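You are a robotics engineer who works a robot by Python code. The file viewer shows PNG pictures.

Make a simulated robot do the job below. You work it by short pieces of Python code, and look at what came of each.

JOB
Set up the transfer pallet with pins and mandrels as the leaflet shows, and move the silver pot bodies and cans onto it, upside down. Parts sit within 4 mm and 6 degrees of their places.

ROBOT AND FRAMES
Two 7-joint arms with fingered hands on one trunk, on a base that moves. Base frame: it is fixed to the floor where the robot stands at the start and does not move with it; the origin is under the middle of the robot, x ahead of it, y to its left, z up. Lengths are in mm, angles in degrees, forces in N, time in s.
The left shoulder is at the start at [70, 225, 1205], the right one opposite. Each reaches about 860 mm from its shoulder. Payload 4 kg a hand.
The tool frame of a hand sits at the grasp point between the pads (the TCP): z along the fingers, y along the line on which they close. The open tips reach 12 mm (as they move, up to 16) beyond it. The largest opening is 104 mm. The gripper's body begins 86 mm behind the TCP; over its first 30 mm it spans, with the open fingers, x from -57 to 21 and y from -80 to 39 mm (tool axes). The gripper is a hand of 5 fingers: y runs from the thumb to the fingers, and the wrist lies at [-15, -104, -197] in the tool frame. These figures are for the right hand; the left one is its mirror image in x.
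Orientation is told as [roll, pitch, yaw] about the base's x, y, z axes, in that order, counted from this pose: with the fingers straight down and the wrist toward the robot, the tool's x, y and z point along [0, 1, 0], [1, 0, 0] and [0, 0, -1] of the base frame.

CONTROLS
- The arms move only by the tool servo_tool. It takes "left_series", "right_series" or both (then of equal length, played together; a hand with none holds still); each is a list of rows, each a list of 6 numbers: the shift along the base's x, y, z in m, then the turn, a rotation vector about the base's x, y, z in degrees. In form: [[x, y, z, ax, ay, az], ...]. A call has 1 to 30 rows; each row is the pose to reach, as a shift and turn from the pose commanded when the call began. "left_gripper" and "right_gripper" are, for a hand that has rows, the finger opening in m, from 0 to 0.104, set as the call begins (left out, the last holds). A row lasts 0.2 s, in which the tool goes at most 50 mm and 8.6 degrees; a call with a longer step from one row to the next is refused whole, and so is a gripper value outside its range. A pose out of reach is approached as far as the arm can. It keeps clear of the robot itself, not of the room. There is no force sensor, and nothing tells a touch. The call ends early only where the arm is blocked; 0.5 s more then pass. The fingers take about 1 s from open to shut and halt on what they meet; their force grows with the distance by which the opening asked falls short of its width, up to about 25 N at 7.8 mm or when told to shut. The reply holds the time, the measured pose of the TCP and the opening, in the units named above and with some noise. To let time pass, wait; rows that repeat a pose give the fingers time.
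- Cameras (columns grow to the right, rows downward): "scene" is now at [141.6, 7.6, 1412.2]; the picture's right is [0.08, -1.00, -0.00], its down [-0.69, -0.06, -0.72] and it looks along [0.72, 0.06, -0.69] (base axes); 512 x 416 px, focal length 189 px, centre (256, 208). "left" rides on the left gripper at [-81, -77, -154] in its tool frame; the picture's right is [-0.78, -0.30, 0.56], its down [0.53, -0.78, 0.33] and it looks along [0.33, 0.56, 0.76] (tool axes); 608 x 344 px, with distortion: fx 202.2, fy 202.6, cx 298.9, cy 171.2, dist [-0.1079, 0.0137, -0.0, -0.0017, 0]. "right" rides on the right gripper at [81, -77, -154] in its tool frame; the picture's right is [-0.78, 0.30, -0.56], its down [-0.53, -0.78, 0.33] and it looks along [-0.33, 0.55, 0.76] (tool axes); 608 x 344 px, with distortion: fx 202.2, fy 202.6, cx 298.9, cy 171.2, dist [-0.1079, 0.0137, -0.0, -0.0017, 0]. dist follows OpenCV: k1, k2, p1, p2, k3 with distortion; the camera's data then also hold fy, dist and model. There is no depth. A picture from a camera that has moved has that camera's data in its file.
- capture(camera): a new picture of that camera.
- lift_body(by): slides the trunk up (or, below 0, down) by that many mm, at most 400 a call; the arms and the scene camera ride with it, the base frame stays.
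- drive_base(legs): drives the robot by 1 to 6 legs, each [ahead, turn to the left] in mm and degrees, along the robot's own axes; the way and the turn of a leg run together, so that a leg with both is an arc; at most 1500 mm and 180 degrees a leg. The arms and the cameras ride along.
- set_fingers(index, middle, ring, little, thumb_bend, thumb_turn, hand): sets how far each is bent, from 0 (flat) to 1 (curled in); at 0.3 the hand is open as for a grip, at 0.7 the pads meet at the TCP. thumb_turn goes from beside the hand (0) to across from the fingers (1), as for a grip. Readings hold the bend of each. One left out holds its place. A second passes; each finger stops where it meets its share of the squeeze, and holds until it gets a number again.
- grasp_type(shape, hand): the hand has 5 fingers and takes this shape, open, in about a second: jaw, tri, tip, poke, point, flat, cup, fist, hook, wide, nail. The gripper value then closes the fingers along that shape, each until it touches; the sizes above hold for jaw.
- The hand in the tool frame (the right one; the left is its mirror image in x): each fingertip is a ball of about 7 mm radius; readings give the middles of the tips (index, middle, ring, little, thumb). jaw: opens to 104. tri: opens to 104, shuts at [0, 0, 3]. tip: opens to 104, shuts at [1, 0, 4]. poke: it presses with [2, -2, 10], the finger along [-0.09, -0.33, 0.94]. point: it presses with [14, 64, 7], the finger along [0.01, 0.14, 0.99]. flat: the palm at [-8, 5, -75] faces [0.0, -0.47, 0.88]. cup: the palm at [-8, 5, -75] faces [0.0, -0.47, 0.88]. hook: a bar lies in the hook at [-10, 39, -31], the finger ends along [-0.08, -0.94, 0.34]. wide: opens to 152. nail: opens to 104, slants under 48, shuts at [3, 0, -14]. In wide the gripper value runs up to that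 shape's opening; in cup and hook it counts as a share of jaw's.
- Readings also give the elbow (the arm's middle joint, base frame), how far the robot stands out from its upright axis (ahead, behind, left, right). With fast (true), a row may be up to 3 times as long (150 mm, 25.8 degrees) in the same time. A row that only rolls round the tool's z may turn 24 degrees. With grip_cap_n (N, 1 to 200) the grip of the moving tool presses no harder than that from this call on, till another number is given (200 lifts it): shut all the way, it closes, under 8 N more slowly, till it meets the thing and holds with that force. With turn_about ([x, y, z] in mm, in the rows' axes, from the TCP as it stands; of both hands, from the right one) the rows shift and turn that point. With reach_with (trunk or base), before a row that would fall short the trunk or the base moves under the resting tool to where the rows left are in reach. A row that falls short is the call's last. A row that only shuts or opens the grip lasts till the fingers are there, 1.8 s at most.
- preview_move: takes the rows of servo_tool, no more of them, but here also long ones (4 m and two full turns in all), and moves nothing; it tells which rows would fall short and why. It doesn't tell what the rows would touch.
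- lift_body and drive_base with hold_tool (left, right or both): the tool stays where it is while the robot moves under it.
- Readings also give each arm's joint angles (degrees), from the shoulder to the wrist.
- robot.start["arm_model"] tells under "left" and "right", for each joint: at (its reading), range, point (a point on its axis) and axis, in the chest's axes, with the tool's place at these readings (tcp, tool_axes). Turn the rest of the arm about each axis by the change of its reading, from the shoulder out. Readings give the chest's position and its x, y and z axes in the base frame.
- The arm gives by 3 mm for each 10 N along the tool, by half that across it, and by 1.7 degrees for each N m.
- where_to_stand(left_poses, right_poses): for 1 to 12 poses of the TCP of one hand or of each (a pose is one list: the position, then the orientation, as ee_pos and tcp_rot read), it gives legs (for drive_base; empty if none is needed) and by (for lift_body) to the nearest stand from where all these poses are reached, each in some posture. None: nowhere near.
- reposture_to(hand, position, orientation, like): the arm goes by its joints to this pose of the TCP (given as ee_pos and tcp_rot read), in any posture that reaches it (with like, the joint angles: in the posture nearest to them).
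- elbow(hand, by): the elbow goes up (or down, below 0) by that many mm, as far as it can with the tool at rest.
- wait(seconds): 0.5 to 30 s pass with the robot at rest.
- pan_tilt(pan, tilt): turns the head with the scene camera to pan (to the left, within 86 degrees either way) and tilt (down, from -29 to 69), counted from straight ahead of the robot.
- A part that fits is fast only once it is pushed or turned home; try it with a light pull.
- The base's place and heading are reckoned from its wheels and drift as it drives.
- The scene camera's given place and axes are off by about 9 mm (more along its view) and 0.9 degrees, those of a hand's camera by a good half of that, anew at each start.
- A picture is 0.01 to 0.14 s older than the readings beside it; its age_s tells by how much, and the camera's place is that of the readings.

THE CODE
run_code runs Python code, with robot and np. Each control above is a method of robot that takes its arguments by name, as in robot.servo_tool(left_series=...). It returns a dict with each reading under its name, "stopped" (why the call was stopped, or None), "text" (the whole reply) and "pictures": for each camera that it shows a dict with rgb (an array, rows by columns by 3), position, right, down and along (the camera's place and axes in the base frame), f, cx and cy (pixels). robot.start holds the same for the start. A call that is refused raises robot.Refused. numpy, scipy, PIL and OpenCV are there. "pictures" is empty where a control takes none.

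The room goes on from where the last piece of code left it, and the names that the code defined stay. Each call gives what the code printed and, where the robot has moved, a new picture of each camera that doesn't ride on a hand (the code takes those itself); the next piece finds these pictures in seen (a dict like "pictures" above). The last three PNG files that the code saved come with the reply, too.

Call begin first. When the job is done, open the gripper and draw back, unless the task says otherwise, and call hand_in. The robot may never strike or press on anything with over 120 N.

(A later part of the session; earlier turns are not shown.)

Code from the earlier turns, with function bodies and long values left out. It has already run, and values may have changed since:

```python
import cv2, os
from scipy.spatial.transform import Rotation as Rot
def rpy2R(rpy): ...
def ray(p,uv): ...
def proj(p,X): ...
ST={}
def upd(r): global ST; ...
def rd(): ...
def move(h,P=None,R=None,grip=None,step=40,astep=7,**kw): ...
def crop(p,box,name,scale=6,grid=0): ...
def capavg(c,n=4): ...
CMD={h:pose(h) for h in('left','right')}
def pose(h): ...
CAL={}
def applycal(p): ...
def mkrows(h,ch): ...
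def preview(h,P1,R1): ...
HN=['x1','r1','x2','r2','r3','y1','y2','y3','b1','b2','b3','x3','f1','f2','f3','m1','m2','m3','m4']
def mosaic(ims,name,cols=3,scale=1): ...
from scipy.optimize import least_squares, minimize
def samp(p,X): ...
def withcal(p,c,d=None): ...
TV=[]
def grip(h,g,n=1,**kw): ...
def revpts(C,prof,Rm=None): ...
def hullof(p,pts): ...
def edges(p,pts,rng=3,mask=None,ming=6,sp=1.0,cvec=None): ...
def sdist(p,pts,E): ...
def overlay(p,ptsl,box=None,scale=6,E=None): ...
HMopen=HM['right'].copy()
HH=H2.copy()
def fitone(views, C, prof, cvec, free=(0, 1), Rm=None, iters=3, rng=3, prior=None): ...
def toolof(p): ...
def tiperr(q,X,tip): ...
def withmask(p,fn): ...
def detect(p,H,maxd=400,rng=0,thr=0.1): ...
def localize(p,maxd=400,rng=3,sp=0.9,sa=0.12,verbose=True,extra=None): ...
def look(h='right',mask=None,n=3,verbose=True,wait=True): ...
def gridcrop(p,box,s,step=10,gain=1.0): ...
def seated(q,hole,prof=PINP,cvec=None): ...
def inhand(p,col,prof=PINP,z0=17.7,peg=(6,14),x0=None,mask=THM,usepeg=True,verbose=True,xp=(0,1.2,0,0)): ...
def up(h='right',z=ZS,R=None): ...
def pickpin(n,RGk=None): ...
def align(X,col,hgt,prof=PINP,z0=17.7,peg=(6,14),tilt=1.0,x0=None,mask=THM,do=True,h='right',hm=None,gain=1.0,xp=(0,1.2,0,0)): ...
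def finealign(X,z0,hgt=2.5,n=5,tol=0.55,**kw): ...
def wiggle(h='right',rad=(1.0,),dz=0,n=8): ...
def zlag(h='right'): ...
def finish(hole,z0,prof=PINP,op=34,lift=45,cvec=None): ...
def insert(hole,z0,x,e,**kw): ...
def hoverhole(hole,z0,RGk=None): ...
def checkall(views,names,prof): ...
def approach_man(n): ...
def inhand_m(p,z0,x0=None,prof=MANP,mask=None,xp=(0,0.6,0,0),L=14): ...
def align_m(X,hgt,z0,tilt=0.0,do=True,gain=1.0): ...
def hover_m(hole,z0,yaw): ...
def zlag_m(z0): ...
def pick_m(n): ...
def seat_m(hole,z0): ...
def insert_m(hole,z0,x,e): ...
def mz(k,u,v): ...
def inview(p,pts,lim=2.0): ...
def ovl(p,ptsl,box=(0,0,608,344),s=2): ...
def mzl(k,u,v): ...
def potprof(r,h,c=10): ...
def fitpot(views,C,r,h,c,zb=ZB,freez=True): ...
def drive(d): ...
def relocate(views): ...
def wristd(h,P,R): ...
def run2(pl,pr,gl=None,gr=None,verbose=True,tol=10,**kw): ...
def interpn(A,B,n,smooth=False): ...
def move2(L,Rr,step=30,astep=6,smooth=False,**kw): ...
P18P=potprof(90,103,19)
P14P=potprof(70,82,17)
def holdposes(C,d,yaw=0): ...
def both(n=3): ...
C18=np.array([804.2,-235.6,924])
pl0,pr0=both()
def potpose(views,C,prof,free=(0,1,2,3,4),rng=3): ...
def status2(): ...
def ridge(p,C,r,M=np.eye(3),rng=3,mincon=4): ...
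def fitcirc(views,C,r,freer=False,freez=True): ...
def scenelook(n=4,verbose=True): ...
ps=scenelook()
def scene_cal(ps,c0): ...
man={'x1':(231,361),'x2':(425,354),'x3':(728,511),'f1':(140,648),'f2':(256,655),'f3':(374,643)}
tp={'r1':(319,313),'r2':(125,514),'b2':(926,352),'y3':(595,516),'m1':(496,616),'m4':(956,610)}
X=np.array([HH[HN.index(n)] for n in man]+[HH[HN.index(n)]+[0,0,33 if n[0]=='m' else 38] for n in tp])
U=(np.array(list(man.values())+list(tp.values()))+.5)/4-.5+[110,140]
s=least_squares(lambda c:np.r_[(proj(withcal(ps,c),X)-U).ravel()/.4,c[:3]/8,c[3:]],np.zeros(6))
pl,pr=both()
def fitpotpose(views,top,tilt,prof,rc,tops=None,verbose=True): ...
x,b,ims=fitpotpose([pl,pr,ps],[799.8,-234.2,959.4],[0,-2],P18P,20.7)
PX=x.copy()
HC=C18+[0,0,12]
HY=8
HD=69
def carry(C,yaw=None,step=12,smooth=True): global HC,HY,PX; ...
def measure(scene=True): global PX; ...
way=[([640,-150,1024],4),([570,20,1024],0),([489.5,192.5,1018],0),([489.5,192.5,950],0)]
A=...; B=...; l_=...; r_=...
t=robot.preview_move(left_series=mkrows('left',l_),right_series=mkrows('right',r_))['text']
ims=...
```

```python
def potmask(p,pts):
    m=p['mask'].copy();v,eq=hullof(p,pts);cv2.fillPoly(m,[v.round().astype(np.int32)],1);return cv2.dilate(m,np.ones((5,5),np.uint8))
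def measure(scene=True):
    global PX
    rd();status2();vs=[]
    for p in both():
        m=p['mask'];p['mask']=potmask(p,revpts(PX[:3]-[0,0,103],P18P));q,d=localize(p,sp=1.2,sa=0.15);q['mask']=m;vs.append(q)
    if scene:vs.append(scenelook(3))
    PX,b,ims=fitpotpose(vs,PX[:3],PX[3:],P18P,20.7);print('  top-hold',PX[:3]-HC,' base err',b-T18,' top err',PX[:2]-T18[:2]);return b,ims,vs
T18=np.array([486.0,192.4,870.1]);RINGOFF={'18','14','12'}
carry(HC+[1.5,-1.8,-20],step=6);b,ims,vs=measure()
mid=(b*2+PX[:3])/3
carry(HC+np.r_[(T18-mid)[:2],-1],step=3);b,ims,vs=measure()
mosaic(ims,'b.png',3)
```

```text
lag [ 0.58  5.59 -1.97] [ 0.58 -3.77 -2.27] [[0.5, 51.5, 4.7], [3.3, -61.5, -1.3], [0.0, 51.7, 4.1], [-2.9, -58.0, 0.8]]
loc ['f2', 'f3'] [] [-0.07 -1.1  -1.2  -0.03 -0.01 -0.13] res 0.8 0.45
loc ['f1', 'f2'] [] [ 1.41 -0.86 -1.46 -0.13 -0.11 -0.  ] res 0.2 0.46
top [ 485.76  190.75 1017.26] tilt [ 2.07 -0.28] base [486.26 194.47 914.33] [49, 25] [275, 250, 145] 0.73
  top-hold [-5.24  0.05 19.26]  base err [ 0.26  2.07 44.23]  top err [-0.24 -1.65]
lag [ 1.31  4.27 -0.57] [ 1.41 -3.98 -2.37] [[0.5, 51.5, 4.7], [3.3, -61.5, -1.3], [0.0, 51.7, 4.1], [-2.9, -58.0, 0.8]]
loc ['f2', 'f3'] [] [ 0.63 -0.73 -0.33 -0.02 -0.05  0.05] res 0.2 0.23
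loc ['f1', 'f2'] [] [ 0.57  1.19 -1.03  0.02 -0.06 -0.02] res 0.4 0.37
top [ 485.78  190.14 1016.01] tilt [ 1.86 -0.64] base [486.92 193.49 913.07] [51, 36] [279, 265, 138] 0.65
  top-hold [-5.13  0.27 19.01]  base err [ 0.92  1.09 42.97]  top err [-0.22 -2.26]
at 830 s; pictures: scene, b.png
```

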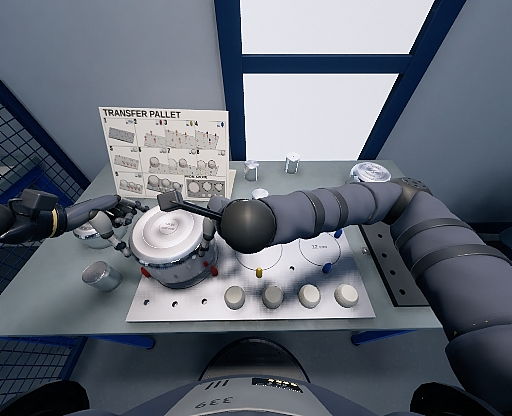

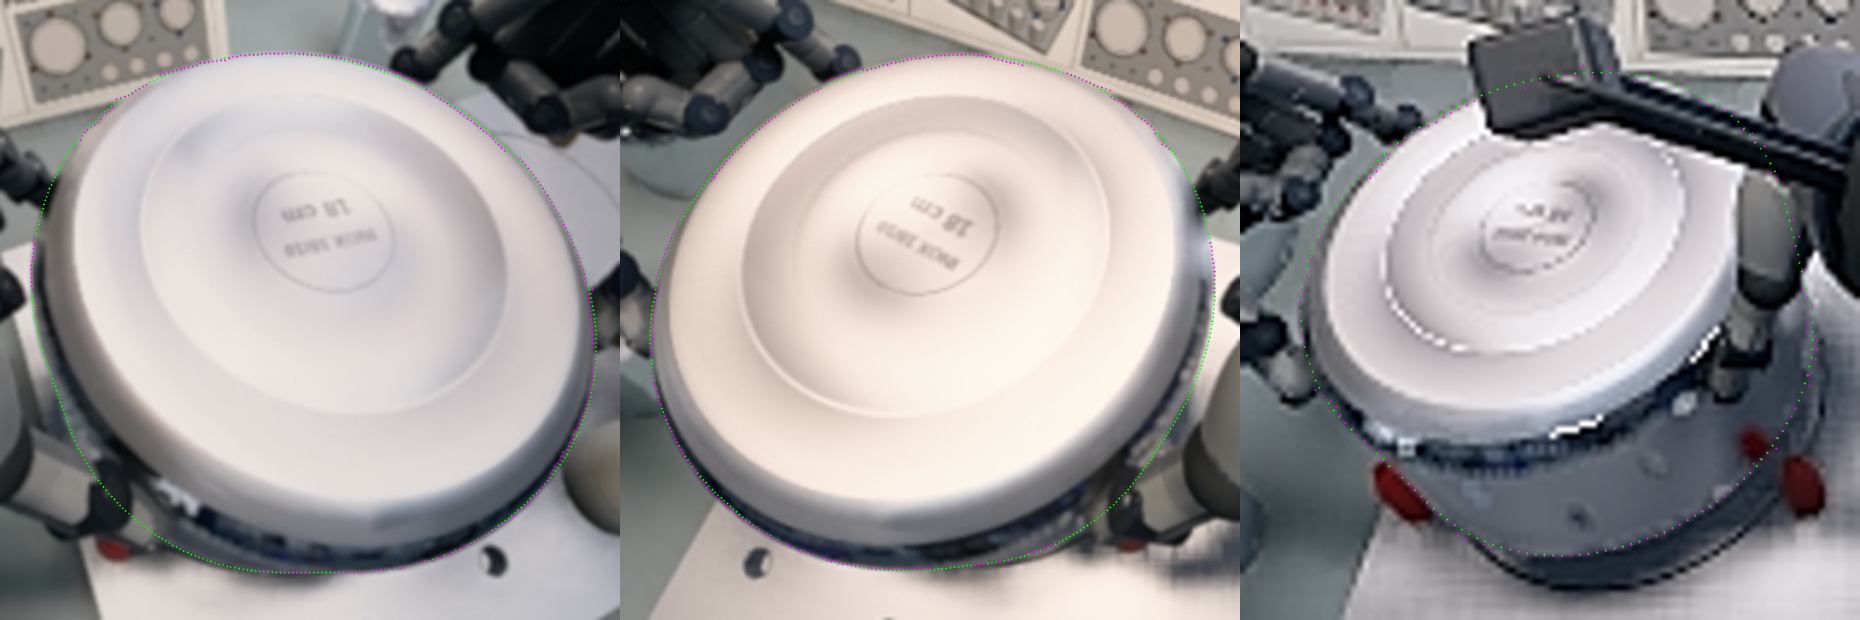

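```python
carry(HC+[-0.4,0.3,-22],step=3,smooth=False);b,ims,vs=measure()
if abs(b[2]-891)<3 and np.abs(PX[3:]).max()<3.5:
    carry(HC+[0,0,870.1-b[2]-2],step=3,smooth=False);b,ims,vs=measure()
mosaic(ims,'b.png',3)
```

```text
lag [ 0.54  6.07 -2.87] [ 0.21 -4.45 -3.57] [[0.5, 51.5, 4.7], [3.3, -61.5, -1.3], [1.0, 52.5, 3.5], [-2.9, -58.0, 0.8]]
loc ['f2', 'f3'] [] [ 0.05 -0.99 -0.99 -0.03 -0.01 -0.12] res 0.6 0.37
loc ['f1', 'f2'] [] [ 1.06  0.32 -0.75 -0.01 -0.08 -0.02] res 0.2 0.2
top [485.52 189.57 992.81] tilt [2.1  0.01] base [485.49 193.34 889.88] [49, 26] [263, 271, 132] 0.8
  top-hold [-4.99 -0.6  17.81]  base err [-0.51  0.94 19.78]  top err [-0.48 -2.83]
lag [ 0.83  5.99 -2.48] [ 0.01 -2.21 -0.88] [[0.2, 53.0, 4.7], [3.3, -61.5, -1.3], [1.0, 52.5, 3.5], [-2.9, -58.0, 0.8]]
loc ['f3'] [] [ 0.39 -0.67  0.29 -0.05 -0.02  0.02] res 0.0 0.2
loc ['f1', 'f2'] [] [ 0.5   0.28 -1.   -0.03 -0.04 -0.01] res 0.2 0.22
top [485.59 193.03 972.42] tilt [-0.17  0.56] base [484.58 192.72 869.43] [41, 50] [232, 269, 135] 0.8
  top-hold [-4.92  2.86 19.2 ]  base err [-1.42  0.32 -0.67]  top err [-0.41  0.63]
at 841 s; pictures: scene, b.png
```

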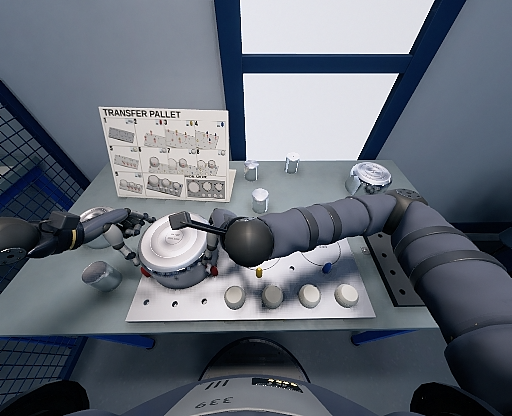

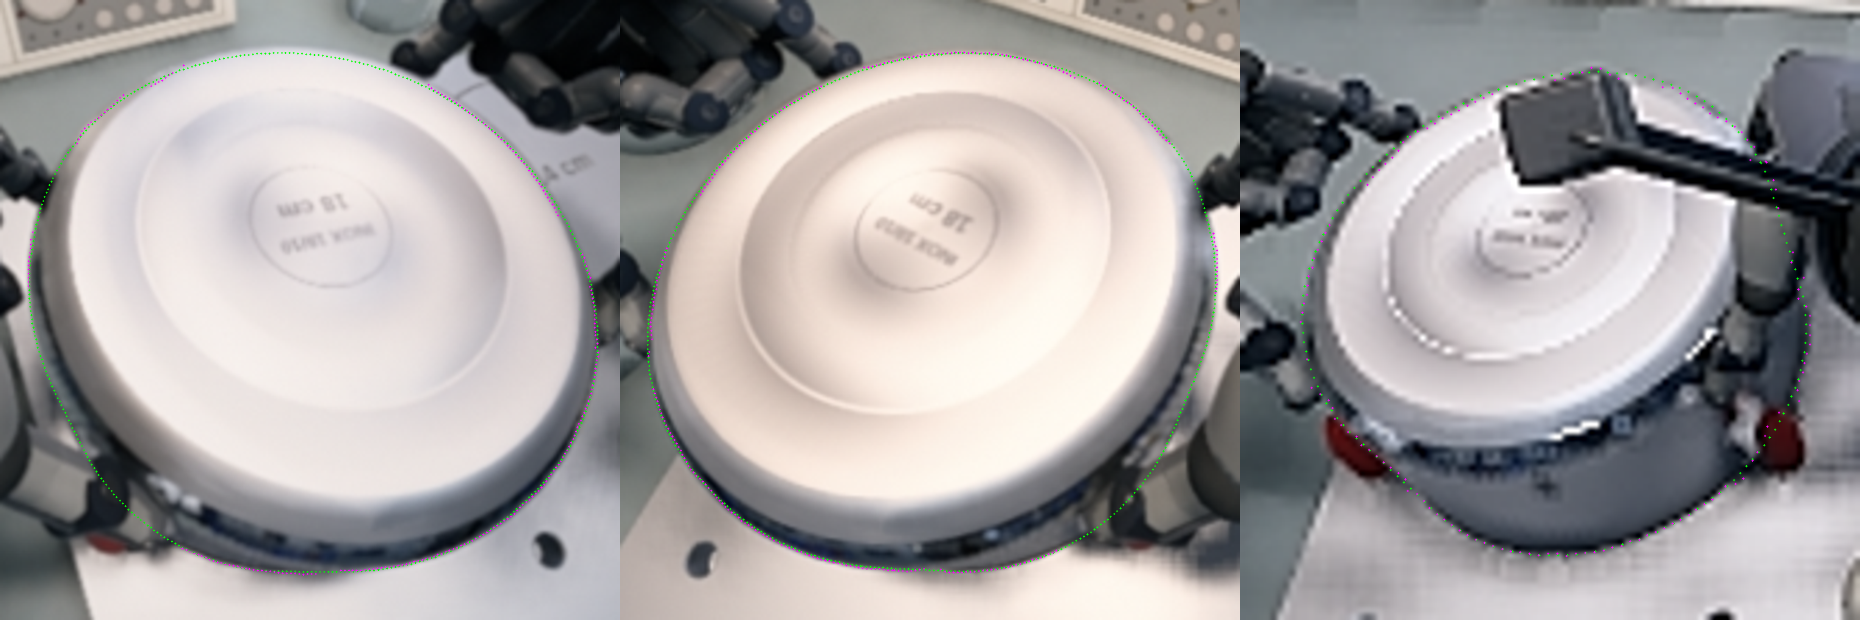

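```python
HC=HC+[0,2,-1]
move2(*holdposes(HC,78,0),step=1.5,verbose=False,tol=14)
move2(*holdposes(HC,94,0),step=4,verbose=True)
move2(*holdposes(HC+[15,0,75],100,0),step=12,verbose=False)
b,ims,vs=measure()
mosaic(ims,'b.png',3)
```

```text
left [490.4  288.81 955.6 ] err [-0.11  1.39  1.22] [-0.   0.1 -0. ] idx [-1.2, 58.0, 1.9] th [-1.4, -59.7, 2.3]
right [491.78  97.19 954.1 ] err [ 1.27  0.27 -0.28] [-0.   0.1  0.3] idx [-0.6, 58.2, 2.6] th [0.2, -58.9, 1.9]
lag [0.33 1.83 0.62] [-0.72 -0.63  0.02] [[-1.2, 58.0, 1.9], [-0.4, -59.2, 1.3], [0.5, 57.0, 2.7], [0.2, -58.9, 1.9]]
loc ['x1', 'f2', 'f3'] [] [ 0.53 -1.29 -0.84 -0.04 -0.06 -0.06] res 0.3 0.33
loc ['x2', 'x3', 'f1', 'f2'] [] [ 0.1   0.79 -1.36  0.09 -0.05 -0.03] res 0.7 0.32
top [486.15 190.64 969.54] tilt [1.06 1.1 ] base [484.17 192.55 866.58] [41, 18] [264, 242, 149] 0.79
  top-hold [-4.36 -1.53 17.32]  base err [-1.83  0.15 -3.52]  top err [ 0.15 -1.76]
at 850 s; pictures: scene, b.png
```

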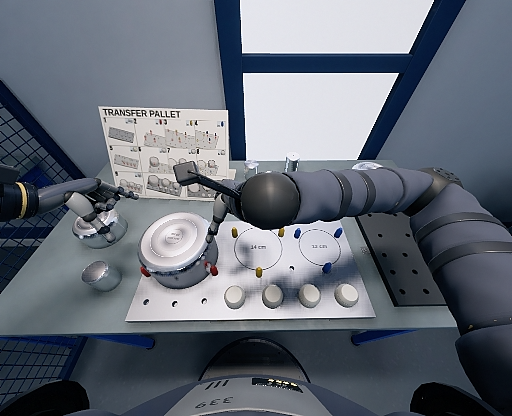

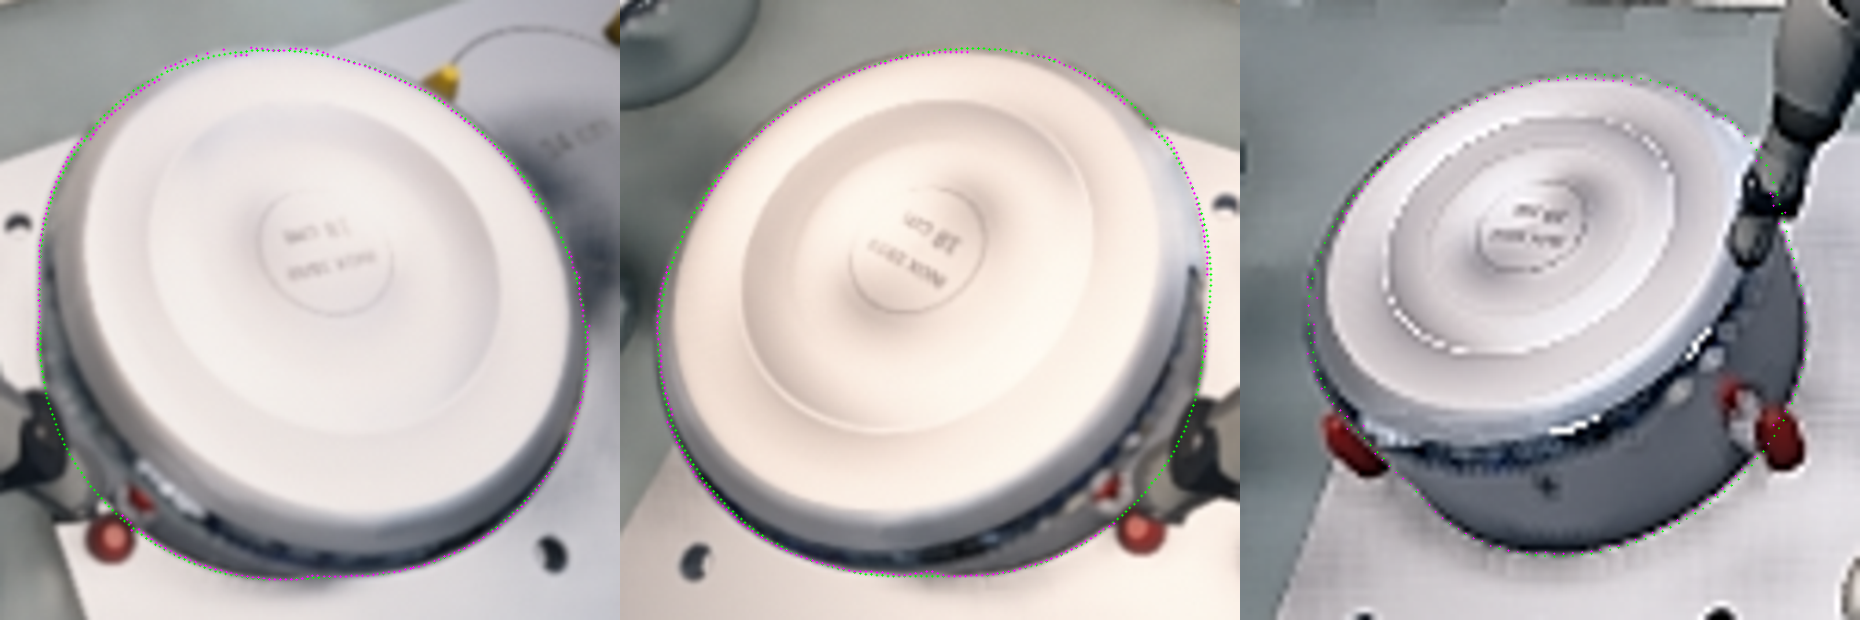

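```python
move('left',[520,380,1080],[0,0,-10],verbose=False)
move('right',[560,-60,1060],[15,0,10],verbose=False)
move('right',[640,-330,1050],[0,0,0],verbose=False)
upd(robot.grasp_type(shape='wide',hand='right'))
for g in(152,140,130,120,152):
    r=grip('right',g,4);rd();print(g,ST['right_finger_gap'],ST['right_fingertips'],ST['right_bend'])
p=capavg('right');ps=scenelook(2)
pl=capavg('left')
mosaic([crop(p,(0,0,608,344),None,1.5),crop(ps,(300,100,482,203),None,5)],'a.png',2)
```

```text
152 152.0 [[6.3, 83.5, -15.2], [-10.9, 83.4, -13.0], [-28.1, 83.9, -16.8], [-45.0, 75.0, -36.1], [0.1, -83.2, -15.1]] [0.14, 0.16, 0.13, 0.02, 0.0, 1.0]
140 140.5 [[5.9, 76.2, -9.2], [-11.0, 76.6, -8.0], [-27.9, 78.1, -11.4], [-44.0, 71.2, -30.6], [0.7, -77.5, -8.8]] [0.19, 0.2, 0.17, 0.09, 0.0, 1.0]
130 129.3 [[5.7, 70.5, -5.0], [-11.1, 71.7, -4.5], [-27.7, 72.9, -7.8], [-43.1, 68.4, -27.4], [0.0, -74.0, -6.2]] [0.23, 0.23, 0.21, 0.15, 0.0, 1.0]
120 118.1 [[5.6, 65.6, -2.5], [-11.5, 66.7, -1.0], [-28.2, 68.2, -5.3], [-42.7, 65.5, -24.5], [0.0, -67.8, -3.6]] [0.26, 0.26, 0.25, 0.2, 0.08, 0.97]
152 151.9 [[5.5, 81.6, -13.3], [-11.4, 83.0, -13.3], [-27.5, 84.2, -17.5], [-45.9, 78.5, -37.9], [1.0, -82.6, -14.7]] [0.14, 0.16, 0.13, 0.0, 0.0, 1.0]
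at 866 s; pictures: scene, a.png
```

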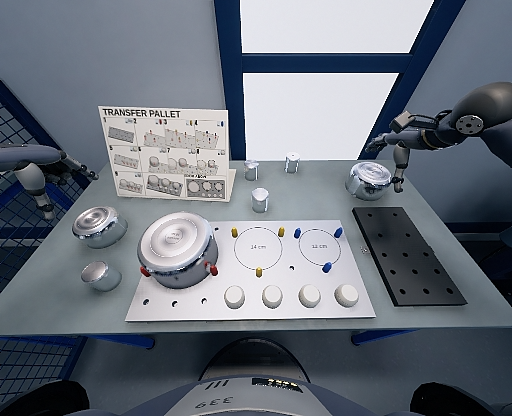

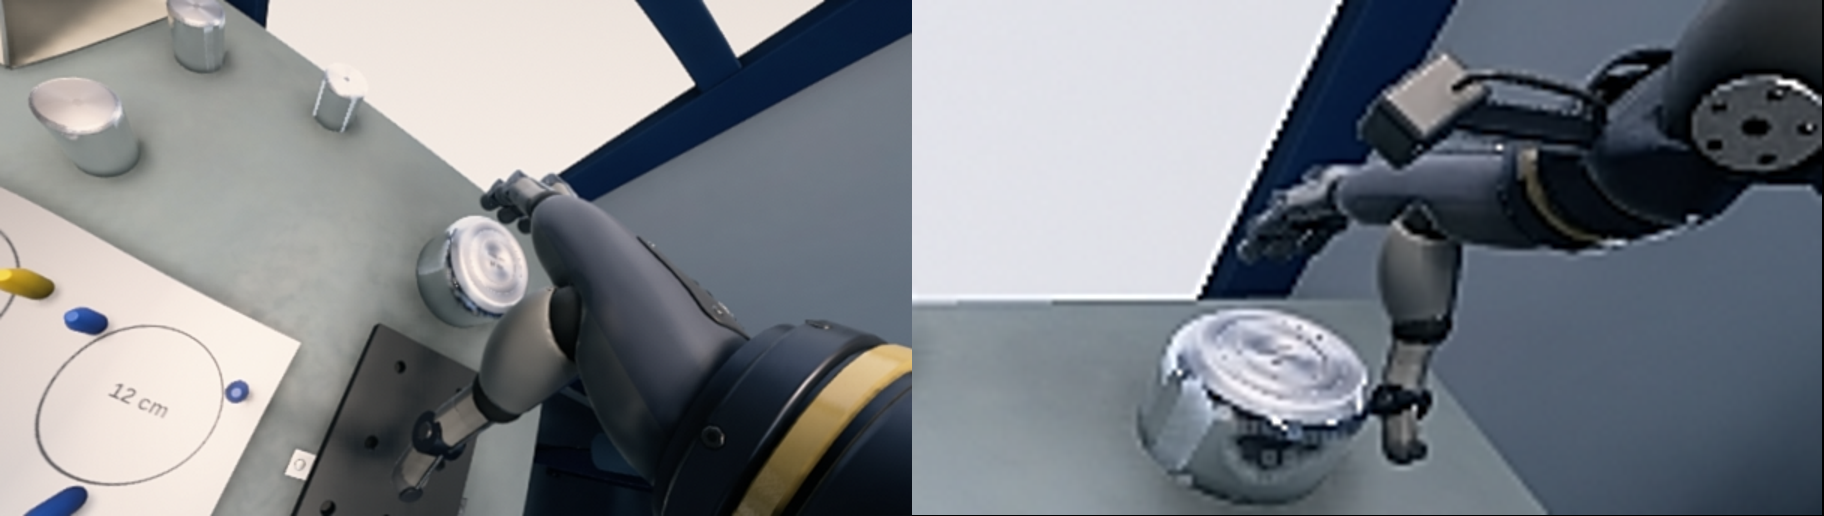

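```python
HMw=np.zeros((344,608),np.uint8)
cv2.fillPoly(HMw,[(np.array([(475,200),(500,170),(570,165),(660,230),(750,320),(830,315),(912,335),(912,516),(648,516),(590,420),(570,370),(500,420),(450,470),(420,508),(392,500),(392,460),(415,415),(470,375),(485,330),(545,285),(530,240),(500,230)])/1.5).astype(np.int32)],1)
HMw=cv2.dilate(HMw,np.ones((5,5),np.uint8))
C14=np.array([791.8,-429,850.]);RW=rpy2R([0,0,0])
T=C14-RW@np.array([-5,0,0])
print(preview('right',T+[0,0,110],RW),wristd('right',T+[0,0,50],RW))
move('right',T+[-30,-25,150],RW,verbose=False);rd();pa=capavg('right');pa['mask']=HMw
move('right',T+[0,0,100],RW,verbose=False);rd();pb=capavg('right');pb['mask']=HMw
for p in(pa,pb):print(fitone([p],C14,P14P,None)[:3])
x,ims=fitpot([pa,pb]+TV[:3],C14,70,82,17,freez=False)
mosaic([ovl(p,[revpts(C14,P14P)],(200,80,460,320),3.5) for p in(pa,pb)],'a.png',2)
```

```text
every row is in reach 565
(array([-1.13,  0.47,  0.  ,  0.  ,  0.  ]), [312], np.float64(0.3441705215181372))
(array([-1.94,  0.11,  0.  ,  0.  ,  0.  ]), [239], np.float64(0.27250096418640624))
[ 789.86 -428.45   69.69   80.17   14.98  850.  ] [195, 179, 145, 141] 0.37
at 869 s; pictures: scene, a.png
```

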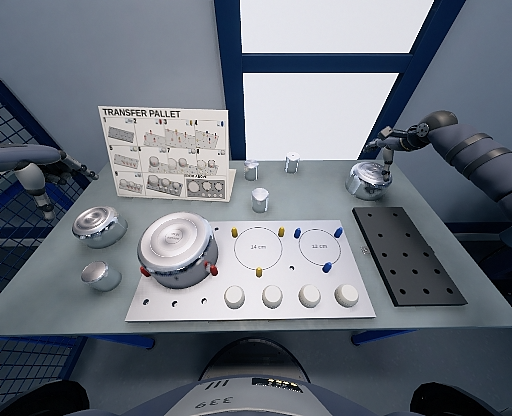

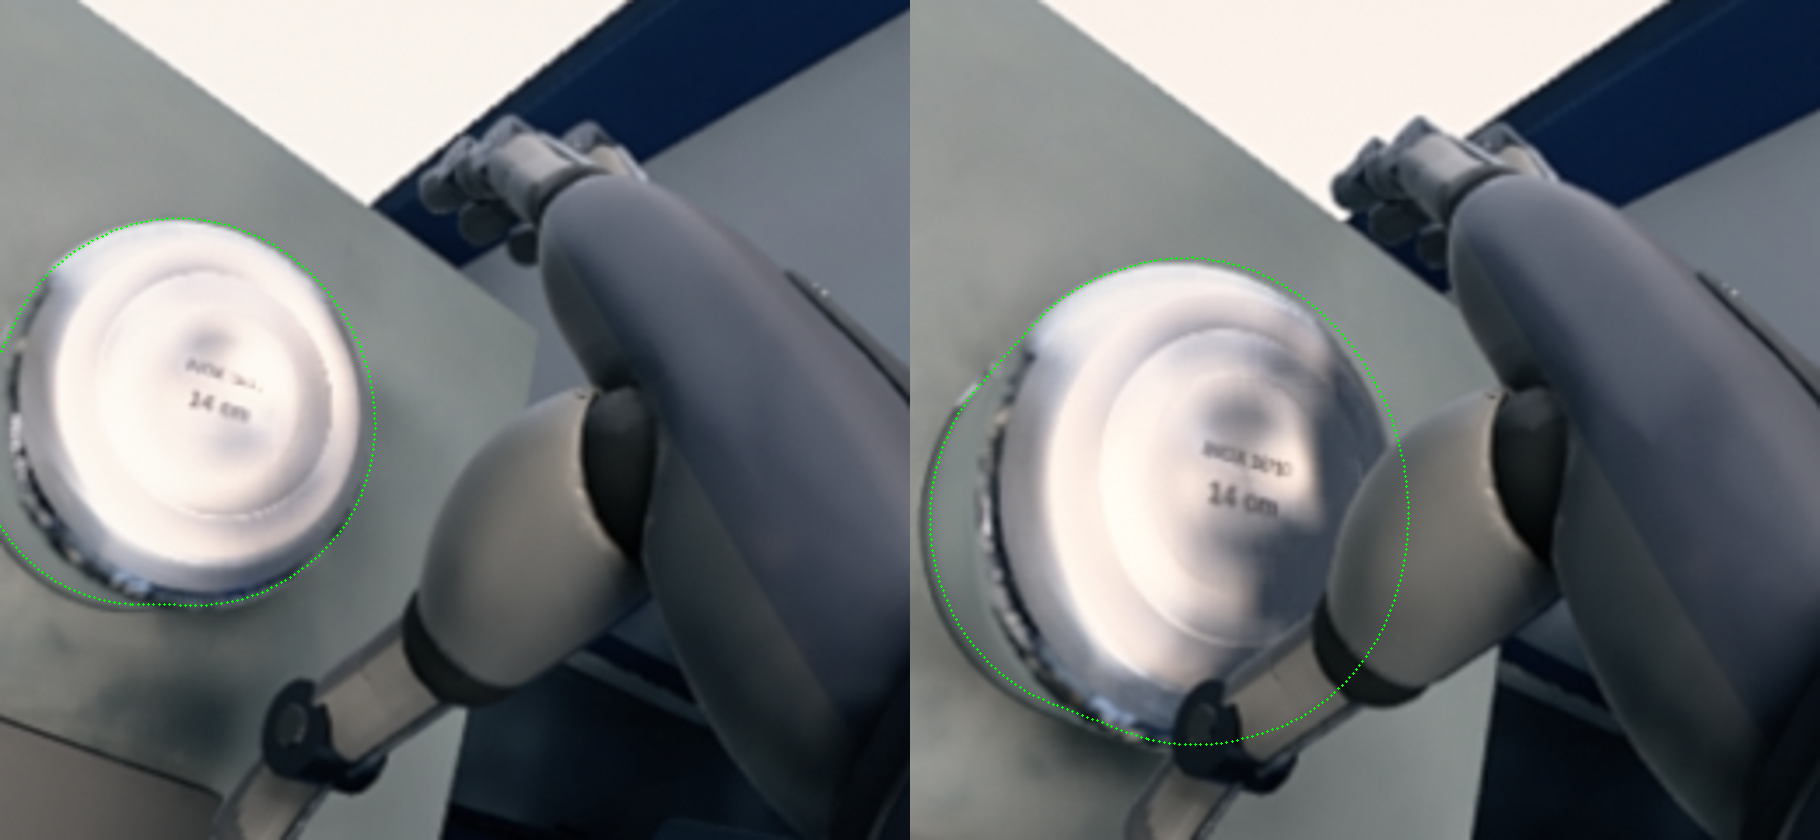

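```python
C14=np.array([790.2,-428.5,850.]);P14P=potprof(70,80.5,15)
T=C14-RW@np.array([-5,0,0]);ims=[]
for z in(912,904,898,893):
    move('right',np.r_[T[:2],z],RW,step=5,verbose=False);rd()
    lag=pose('right')[0]-CMD['right'][0];f=ST['right_fingertips']
    print(z,lag,f);ims.append(crop(capavg('right',2),(200,90,440,344),None,2))
    if lag[2]>2.5 or f[0][1]>86 or f[4][1]<-86:break
mosaic(ims,'a.png',4)
```

```text
912 [-0.06 -0.12 -0.  ] [[5.5, 81.6, -13.3], [-11.4, 83.0, -13.3], [-27.5, 84.2, -17.5], [-46.5, 78.4, -39.0], [-0.4, -83.9, -16.2]]
904 [-0.53  0.42  2.2 ] [[5.5, 81.6, -13.3], [-11.4, 83.0, -13.3], [-27.5, 84.2, -17.5], [-46.5, 78.4, -39.0], [-0.6, -83.9, -14.9]]
898 [-0.5  -0.94  1.1 ] [[5.5, 83.5, -13.9], [-10.7, 84.7, -13.1], [-27.5, 84.2, -17.5], [-46.5, 78.4, -39.0], [0.4, -84.3, -16.3]]
893 [ 0.3  -1.79  5.1 ] [[5.9, 83.6, -15.0], [-10.5, 84.8, -13.9], [-27.5, 84.2, -17.5], [-46.5, 78.4, -39.0], [0.4, -84.3, -15.4]]
at 876 s; pictures: scene, a.png
```

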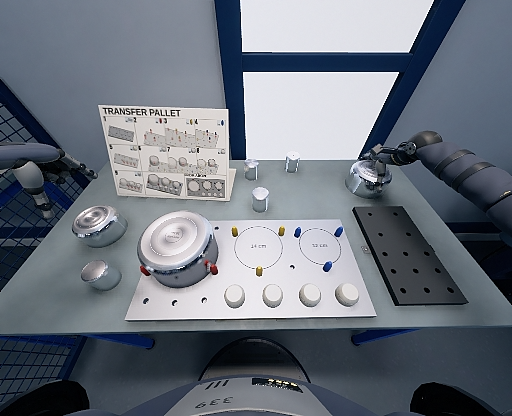

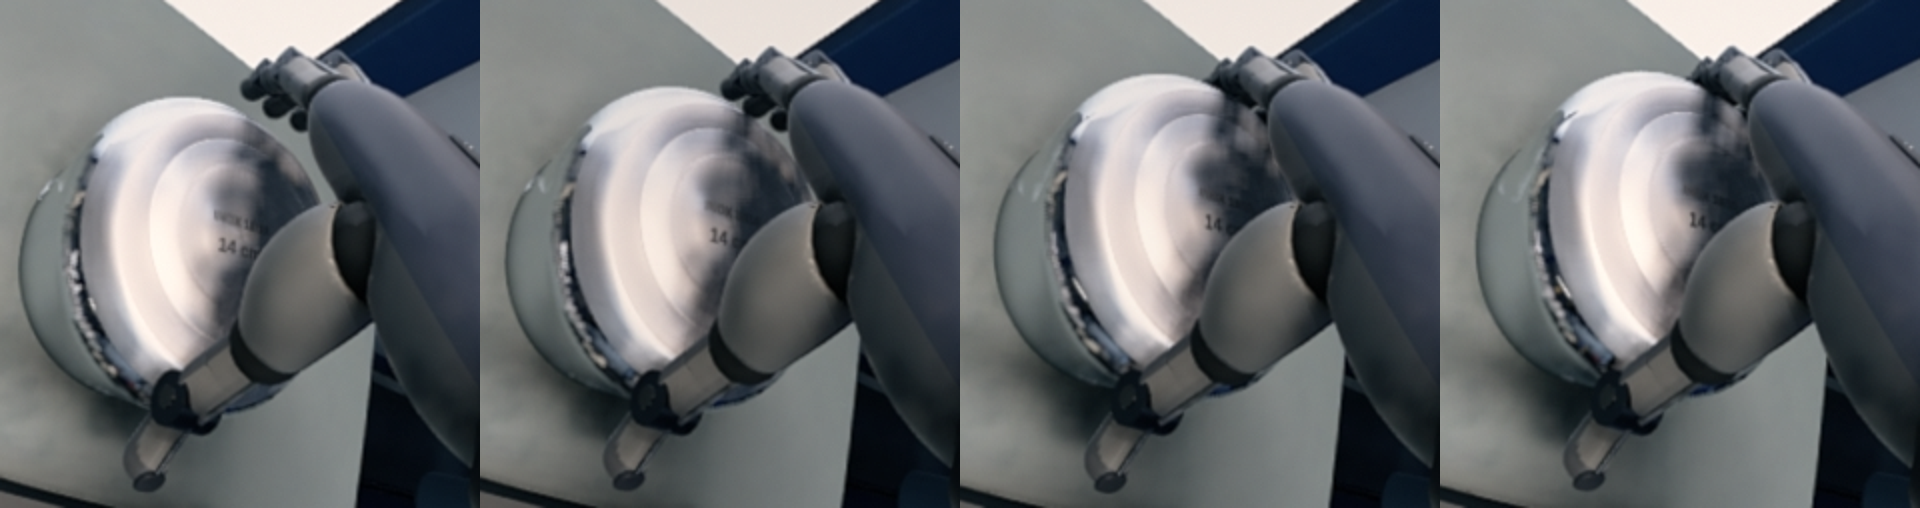

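```python
move('right',np.r_[T[:2],899],RW,step=3,verbose=False);rd()
p=capavg('right');p['mask']=HMw;P,R=toolof(p)
def onx(p,uv,x0):
    P,R=toolof(p);o=R.T@(p['position']-P);d=R.T@ray(p,uv);return o+d*(x0-o[0])/d[0]
for n,uv,x0 in[('tip',(274,325),0),('IP',(296,290),0),('MCP',(328,262),0),('base',(372,215),0),('itip',(327,134),6),('iDIP',(333,124),6),('iPIP',(346,120),6),('iMCP',(375,148),6)]: print(n,onx(p,uv,x0))
x=fitone([p],C14,P14P,None);print(x[:3],R.T@(C14+x[0][:3]-P))
ps=scenelook(4)
mosaic([gridcrop(p,(240,100,420,344),4,20),crop(ps,(340,115,420,205),None,11)],'a.png',2)
```

```text
tip [  0.   -87.39 -20.01]
IP [  0.   -64.46 -32.21]
MCP [  0.   -46.4  -55.68]
base [  0.   -21.54 -82.41]
itip [  6.    80.03 -17.07]
iDIP [  6.    91.51 -22.89]
iPIP [  6.    80.7  -44.55]
iMCP [  6.    21.63 -84.01]
(array([ 7.03, -2.45,  0.  ,  0.  ,  0.  ]), [224], np.float64(0.20551652118797392)) [-6.81  7.18 48.61]
at 877 s; pictures: scene, a.png
```

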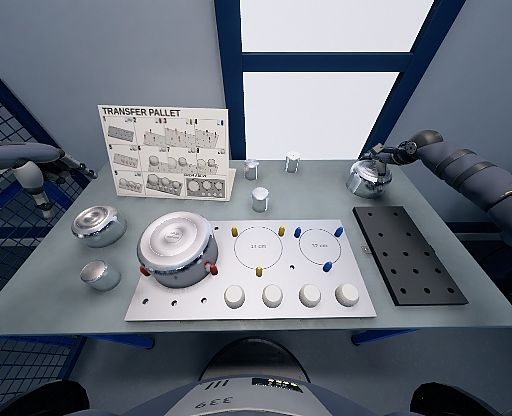

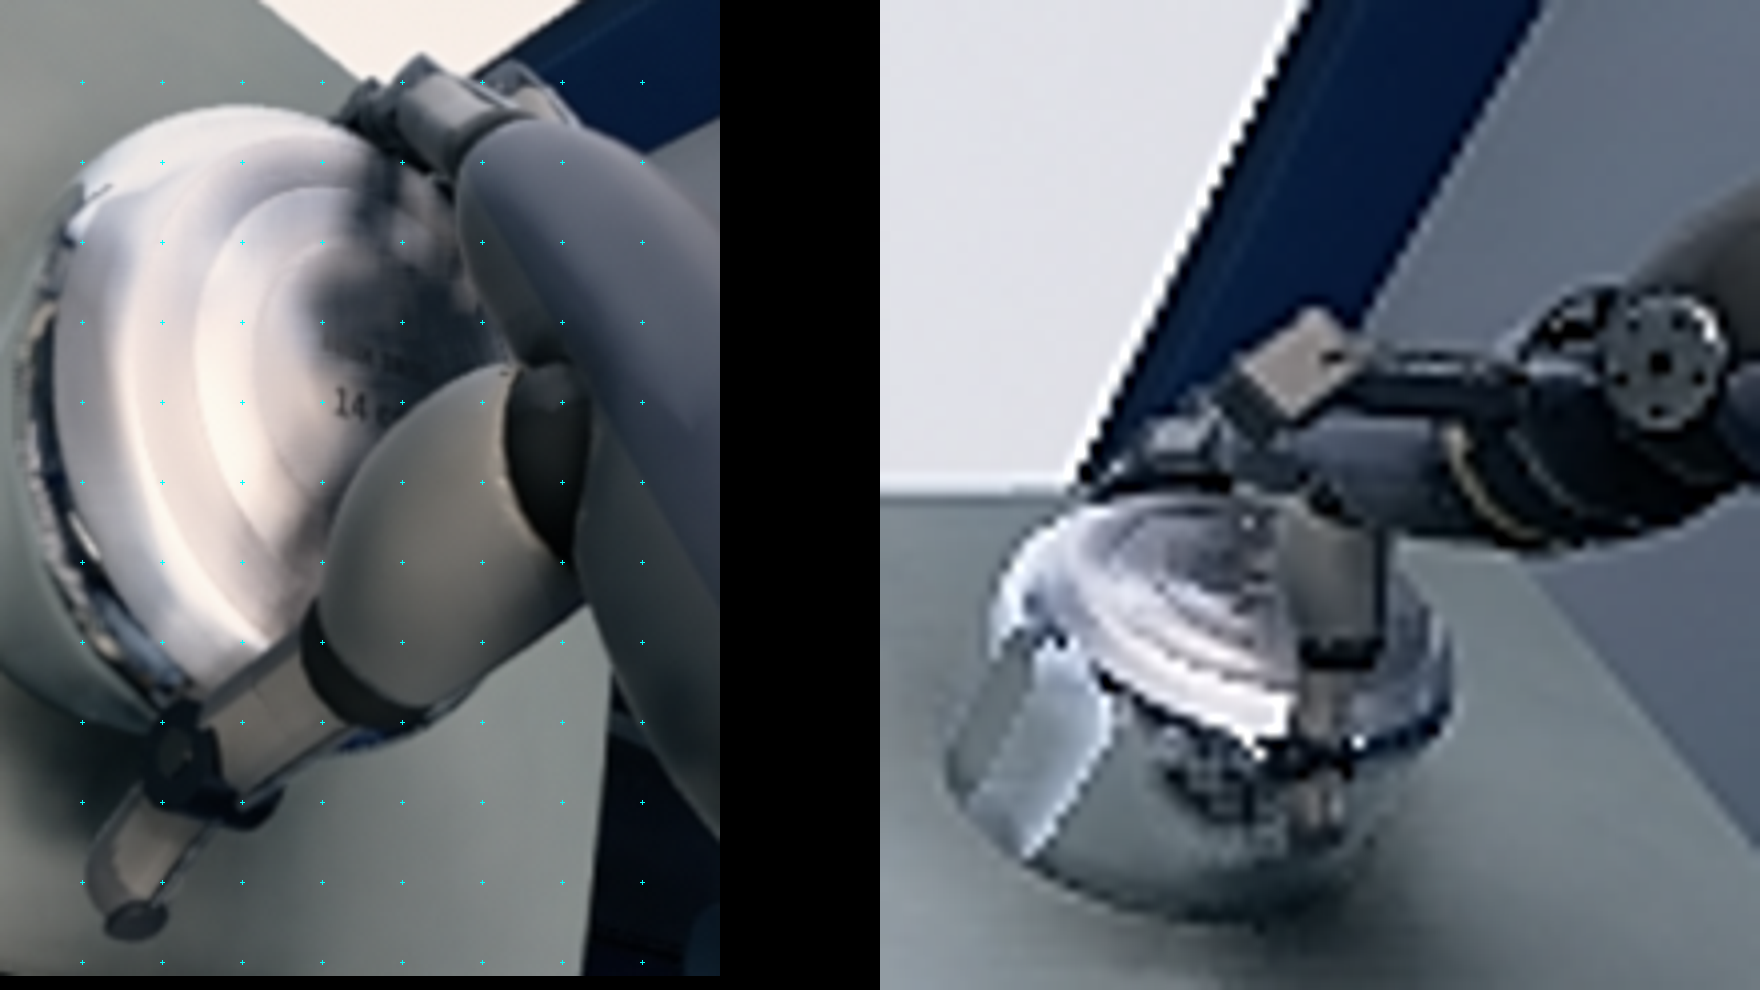

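```python
C14=C14+[7,-2.4,0]
move('right',np.r_[T[:2]+[4,0],960],RW,step=10,verbose=False)
move('right',[640,-330,1050],RW,verbose=False)
def fingers(h,f,t,little=None,turn=1.0):
    f=np.broadcast_to(f,3) if np.ndim(f)==0 else f
    r=upd(robot.set_fingers(index=float(f[0]),middle=float(f[1]),ring=float(f[2]),little=float(f[2] if little is None else little),thumb_bend=float(t),thumb_turn=turn,hand=h));return r
ims=[];FP=[]
for f,t in[(0,0),(0.05,0.1),(0.1,0.2),(0.15,0.3),(0.2,0.4)]:
    fingers('right',f,t);rd();print(f,t,ST['right_fingertips'],ST['right_bend'])
    p=capavg('right',2);FP.append(p);ims.append(gridcrop(p,(240,90,400,344),2.5,20,1.4))
mosaic(ims,'a.png',5)
```

```text
0 0 [[12.1, 95.8, -25.3], [-10.6, 100.4, -14.5], [-33.4, 97.3, -23.7], [-54.5, 77.8, -38.5], [2.6, -76.4, -5.9]] [0.0, 0.05, 0.01, 0.0, 0.07, 0.94]
0.05 0.1 [[11.6, 91.1, -19.3], [-10.7, 99.1, -12.5], [-31.8, 92.0, -19.0], [-51.3, 73.5, -33.3], [0.5, -74.6, -6.0]] [0.05, 0.05, 0.05, 0.06, 0.17, 1.0]
0.1 0.2 [[10.2, 84.4, -12.2], [-10.6, 91.4, -8.0], [-30.5, 85.9, -12.3], [-50.3, 71.0, -30.5], [0.7, -68.2, -2.4]] [0.1, 0.1, 0.1, 0.1, 0.26, 0.98]
0.15 0.3 [[8.5, 78.1, -7.0], [-10.4, 84.5, -2.7], [-29.6, 80.9, -8.8], [-47.8, 68.6, -27.3], [0.4, -59.5, 1.9]] [0.15, 0.15, 0.15, 0.14, 0.23, 0.98]
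0.2 0.4 [[6.6, 70.4, -2.9], [-10.4, 77.6, 0.3], [-28.6, 74.0, -4.2], [-46.2, 63.9, -24.1], [-0.5, -53.3, 1.9]] [0.21, 0.2, 0.2, 0.2, 0.12, 0.99]
at 888 s; pictures: scene, a.png
```

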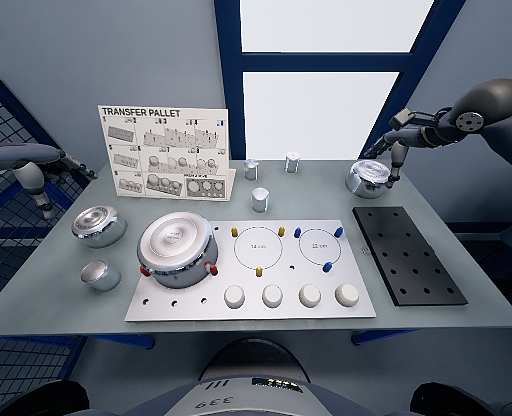

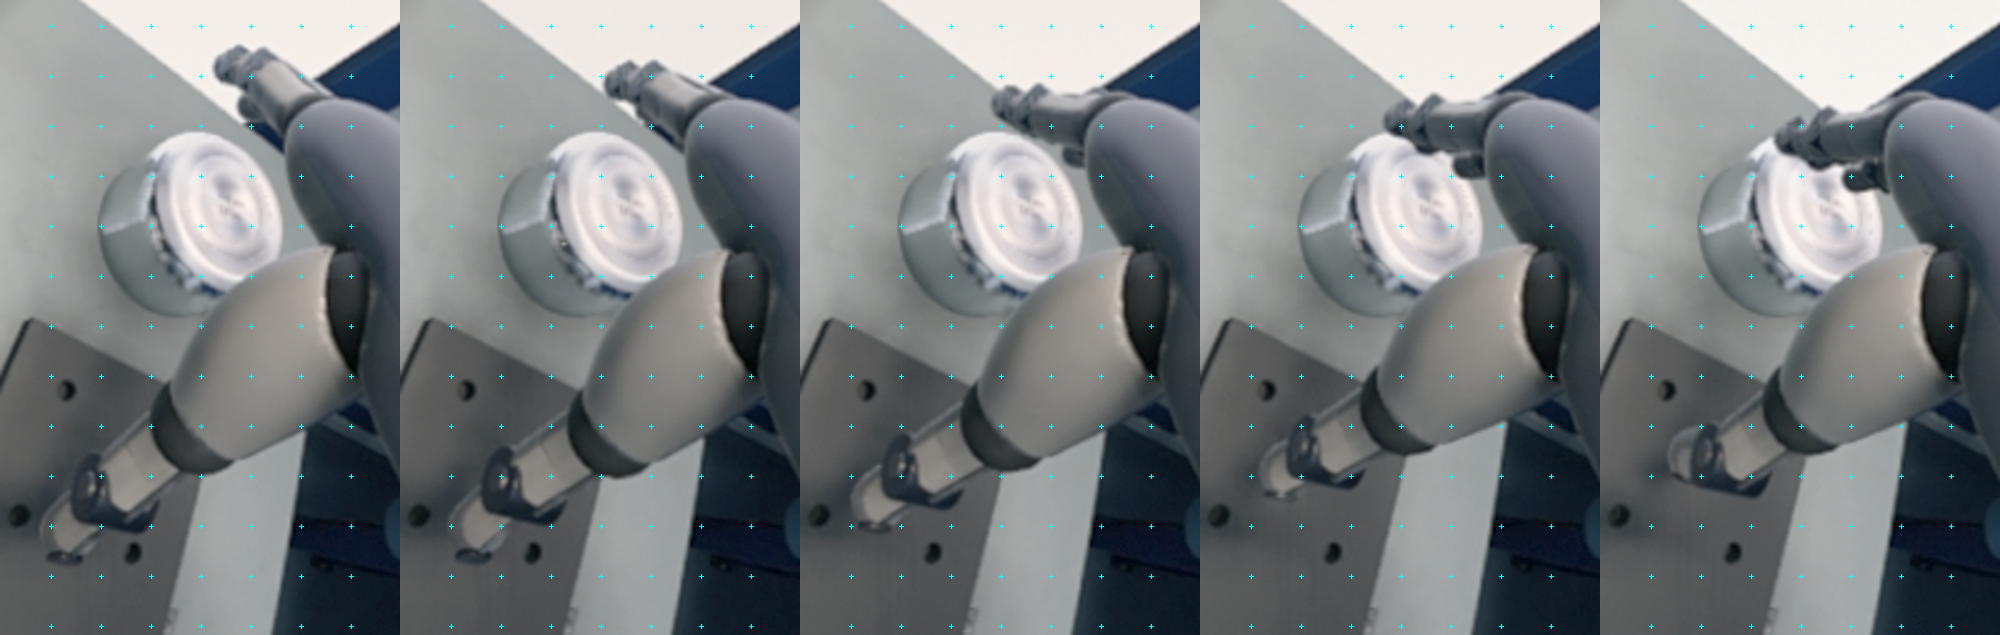

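```python
for p,uv in zip(FP,[(276,285),(279,282),(279,276),(280,271),(281,270)]):print(onx(p,uv,8))
upd(robot.grasp_type(shape='wide',hand='right'));grip('right',152,5);rd();print(ST['right_fingertips'])
ims=[]
for t in(0.12,0.25,0.12):
    upd(robot.set_fingers(thumb_bend=t,hand='right'));rd();print(t,ST['right_fingertips'],ST['right_bend'])
    ims.append(gridcrop(capavg('right',2),(240,90,400,344),2.5,20,1.4))
mosaic(ims,'a.png',3)
```

```text
[  8.   -65.34 -20.26]
[  8.   -63.16 -22.82]
[  8.   -59.57 -20.13]
[  8.   -56.34 -19.17]
[  8.   -55.62 -20.04]
[[6.4, 82.0, -13.9], [-10.9, 82.8, -12.9], [-27.9, 84.0, -17.8], [-45.8, 78.0, -38.3], [0.4, -83.4, -15.1]]
0.12 [[6.4, 82.0, -13.9], [-10.9, 82.8, -12.9], [-27.9, 84.0, -17.8], [-45.8, 78.0, -38.3], [-19.4, -71.5, -6.5]] [0.14, 0.16, 0.12, 0.0, 0.17, 1.0]
0.25 [[6.4, 82.0, -13.9], [-10.9, 82.8, -12.9], [-27.9, 84.0, -17.8], [-45.8, 78.0, -38.3], [-17.9, -61.3, -2.6]] [0.14, 0.16, 0.12, 0.0, 0.29, 1.0]
0.12 [[6.4, 82.0, -13.9], [-10.9, 82.8, -12.9], [-27.9, 84.0, -17.8], [-45.8, 78.0, -38.3], [-19.3, -68.6, -6.2]] [0.14, 0.16, 0.12, 0.0, 0.18, 1.0]
at 895 s; pictures: scene, a.png
```

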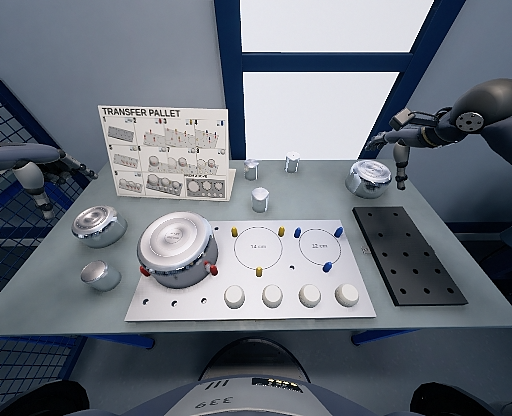

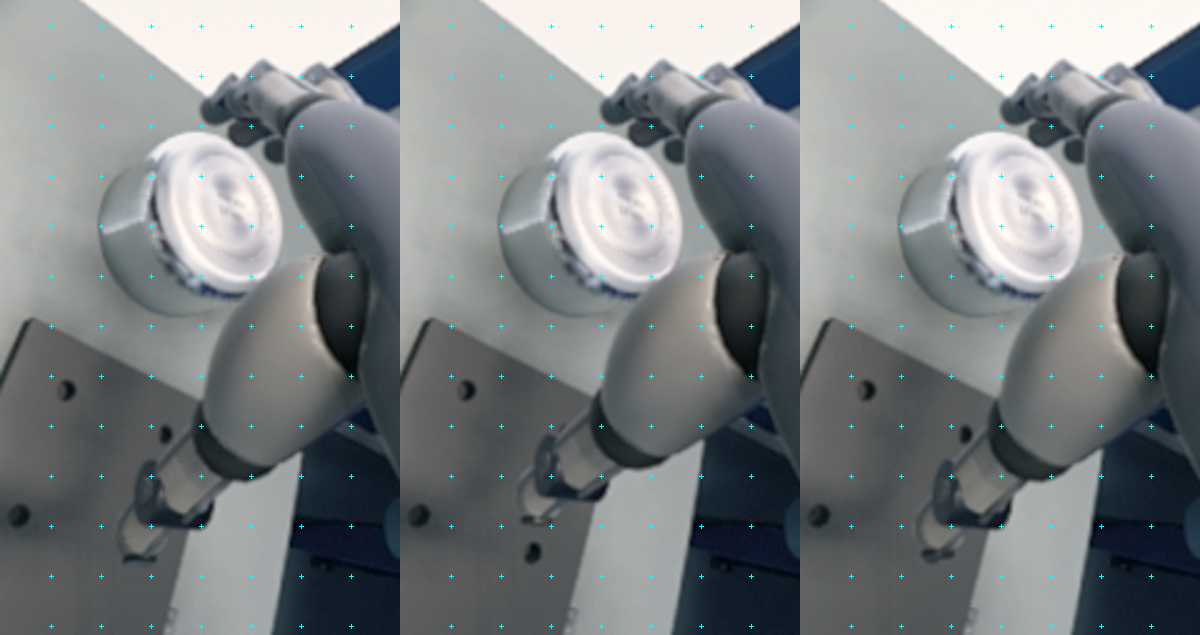

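```python
upd(robot.set_fingers(thumb_bend=0.03,thumb_turn=1.0,hand='right'));rd();print(ST['right_fingertips'])
RP=rpy2R([0,8,0])
def potgrasp(C,r,h,R,fy=83,fz=-14,dep=19,gap=8,side=1):
    fwd=R[:,1].copy();fwd[2]=0;fwd/=np.linalg.norm(fwd)
    return C+fwd*(r+gap)+[0,0,h-dep]-R@np.array([-5*side,fy,fz])
T=potgrasp(C14,70,80.5,RP);print(T,wristd('right',T,RP),preview('right',T+[0,0,50],RP))
move('right',T+[0,0,50],RP,verbose=False);rd();p=capavg('right');p['mask']=HMw|HMopen
x=fitone([p],C14,P14P,None);print(x[:3])
C14=C14+x[0][:3]*0.8;T=potgrasp(C14,70,80.5,RP)
move('right',T+[0,0,15],RP,step=10,verbose=False)
move('right',T,RP,step=4);rd();print(ST['right_fingertips'])
pg0=capavg('right');pg0['mask']=HMw|HMopen;x=fitone([pg0],C14,P14P,None);print(x[:3])
ps=scenelook(3)
mosaic([gridcrop(pg0,(200,100,420,344),3.5,20),crop(ps,(340,115,420,205),None,9)],'a.png',2)
```

```text
[[6.4, 82.0, -13.9], [-10.9, 82.8, -12.9], [-27.9, 84.0, -17.8], [-45.8, 78.0, -38.3], [1.6, -78.2, -6.8]]
[ 791.06 -425.9   909.19] 588 every row is in reach
(array([-0.77,  1.08,  0.  ,  0.  ,  0.  ]), [176], np.float64(0.188834796486546))
right at [ 791.22 -425.7   908.4 ] [-0.1  8.   0.2] err [ 0.77 -0.66 -0.79] [-0.1  -0.    0.21] gap 145.3
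[[5.7, 83.3, -14.3], [-10.9, 82.8, -12.9], [-27.9, 84.0, -17.8], [-45.8, 78.0, -38.3], [1.6, -78.2, -6.8]]
(array([0.01, 0.68, 0.  , 0.  , 0.  ]), [195], np.float64(0.14442619278548818))
at 901 s; pictures: scene, a.png
```

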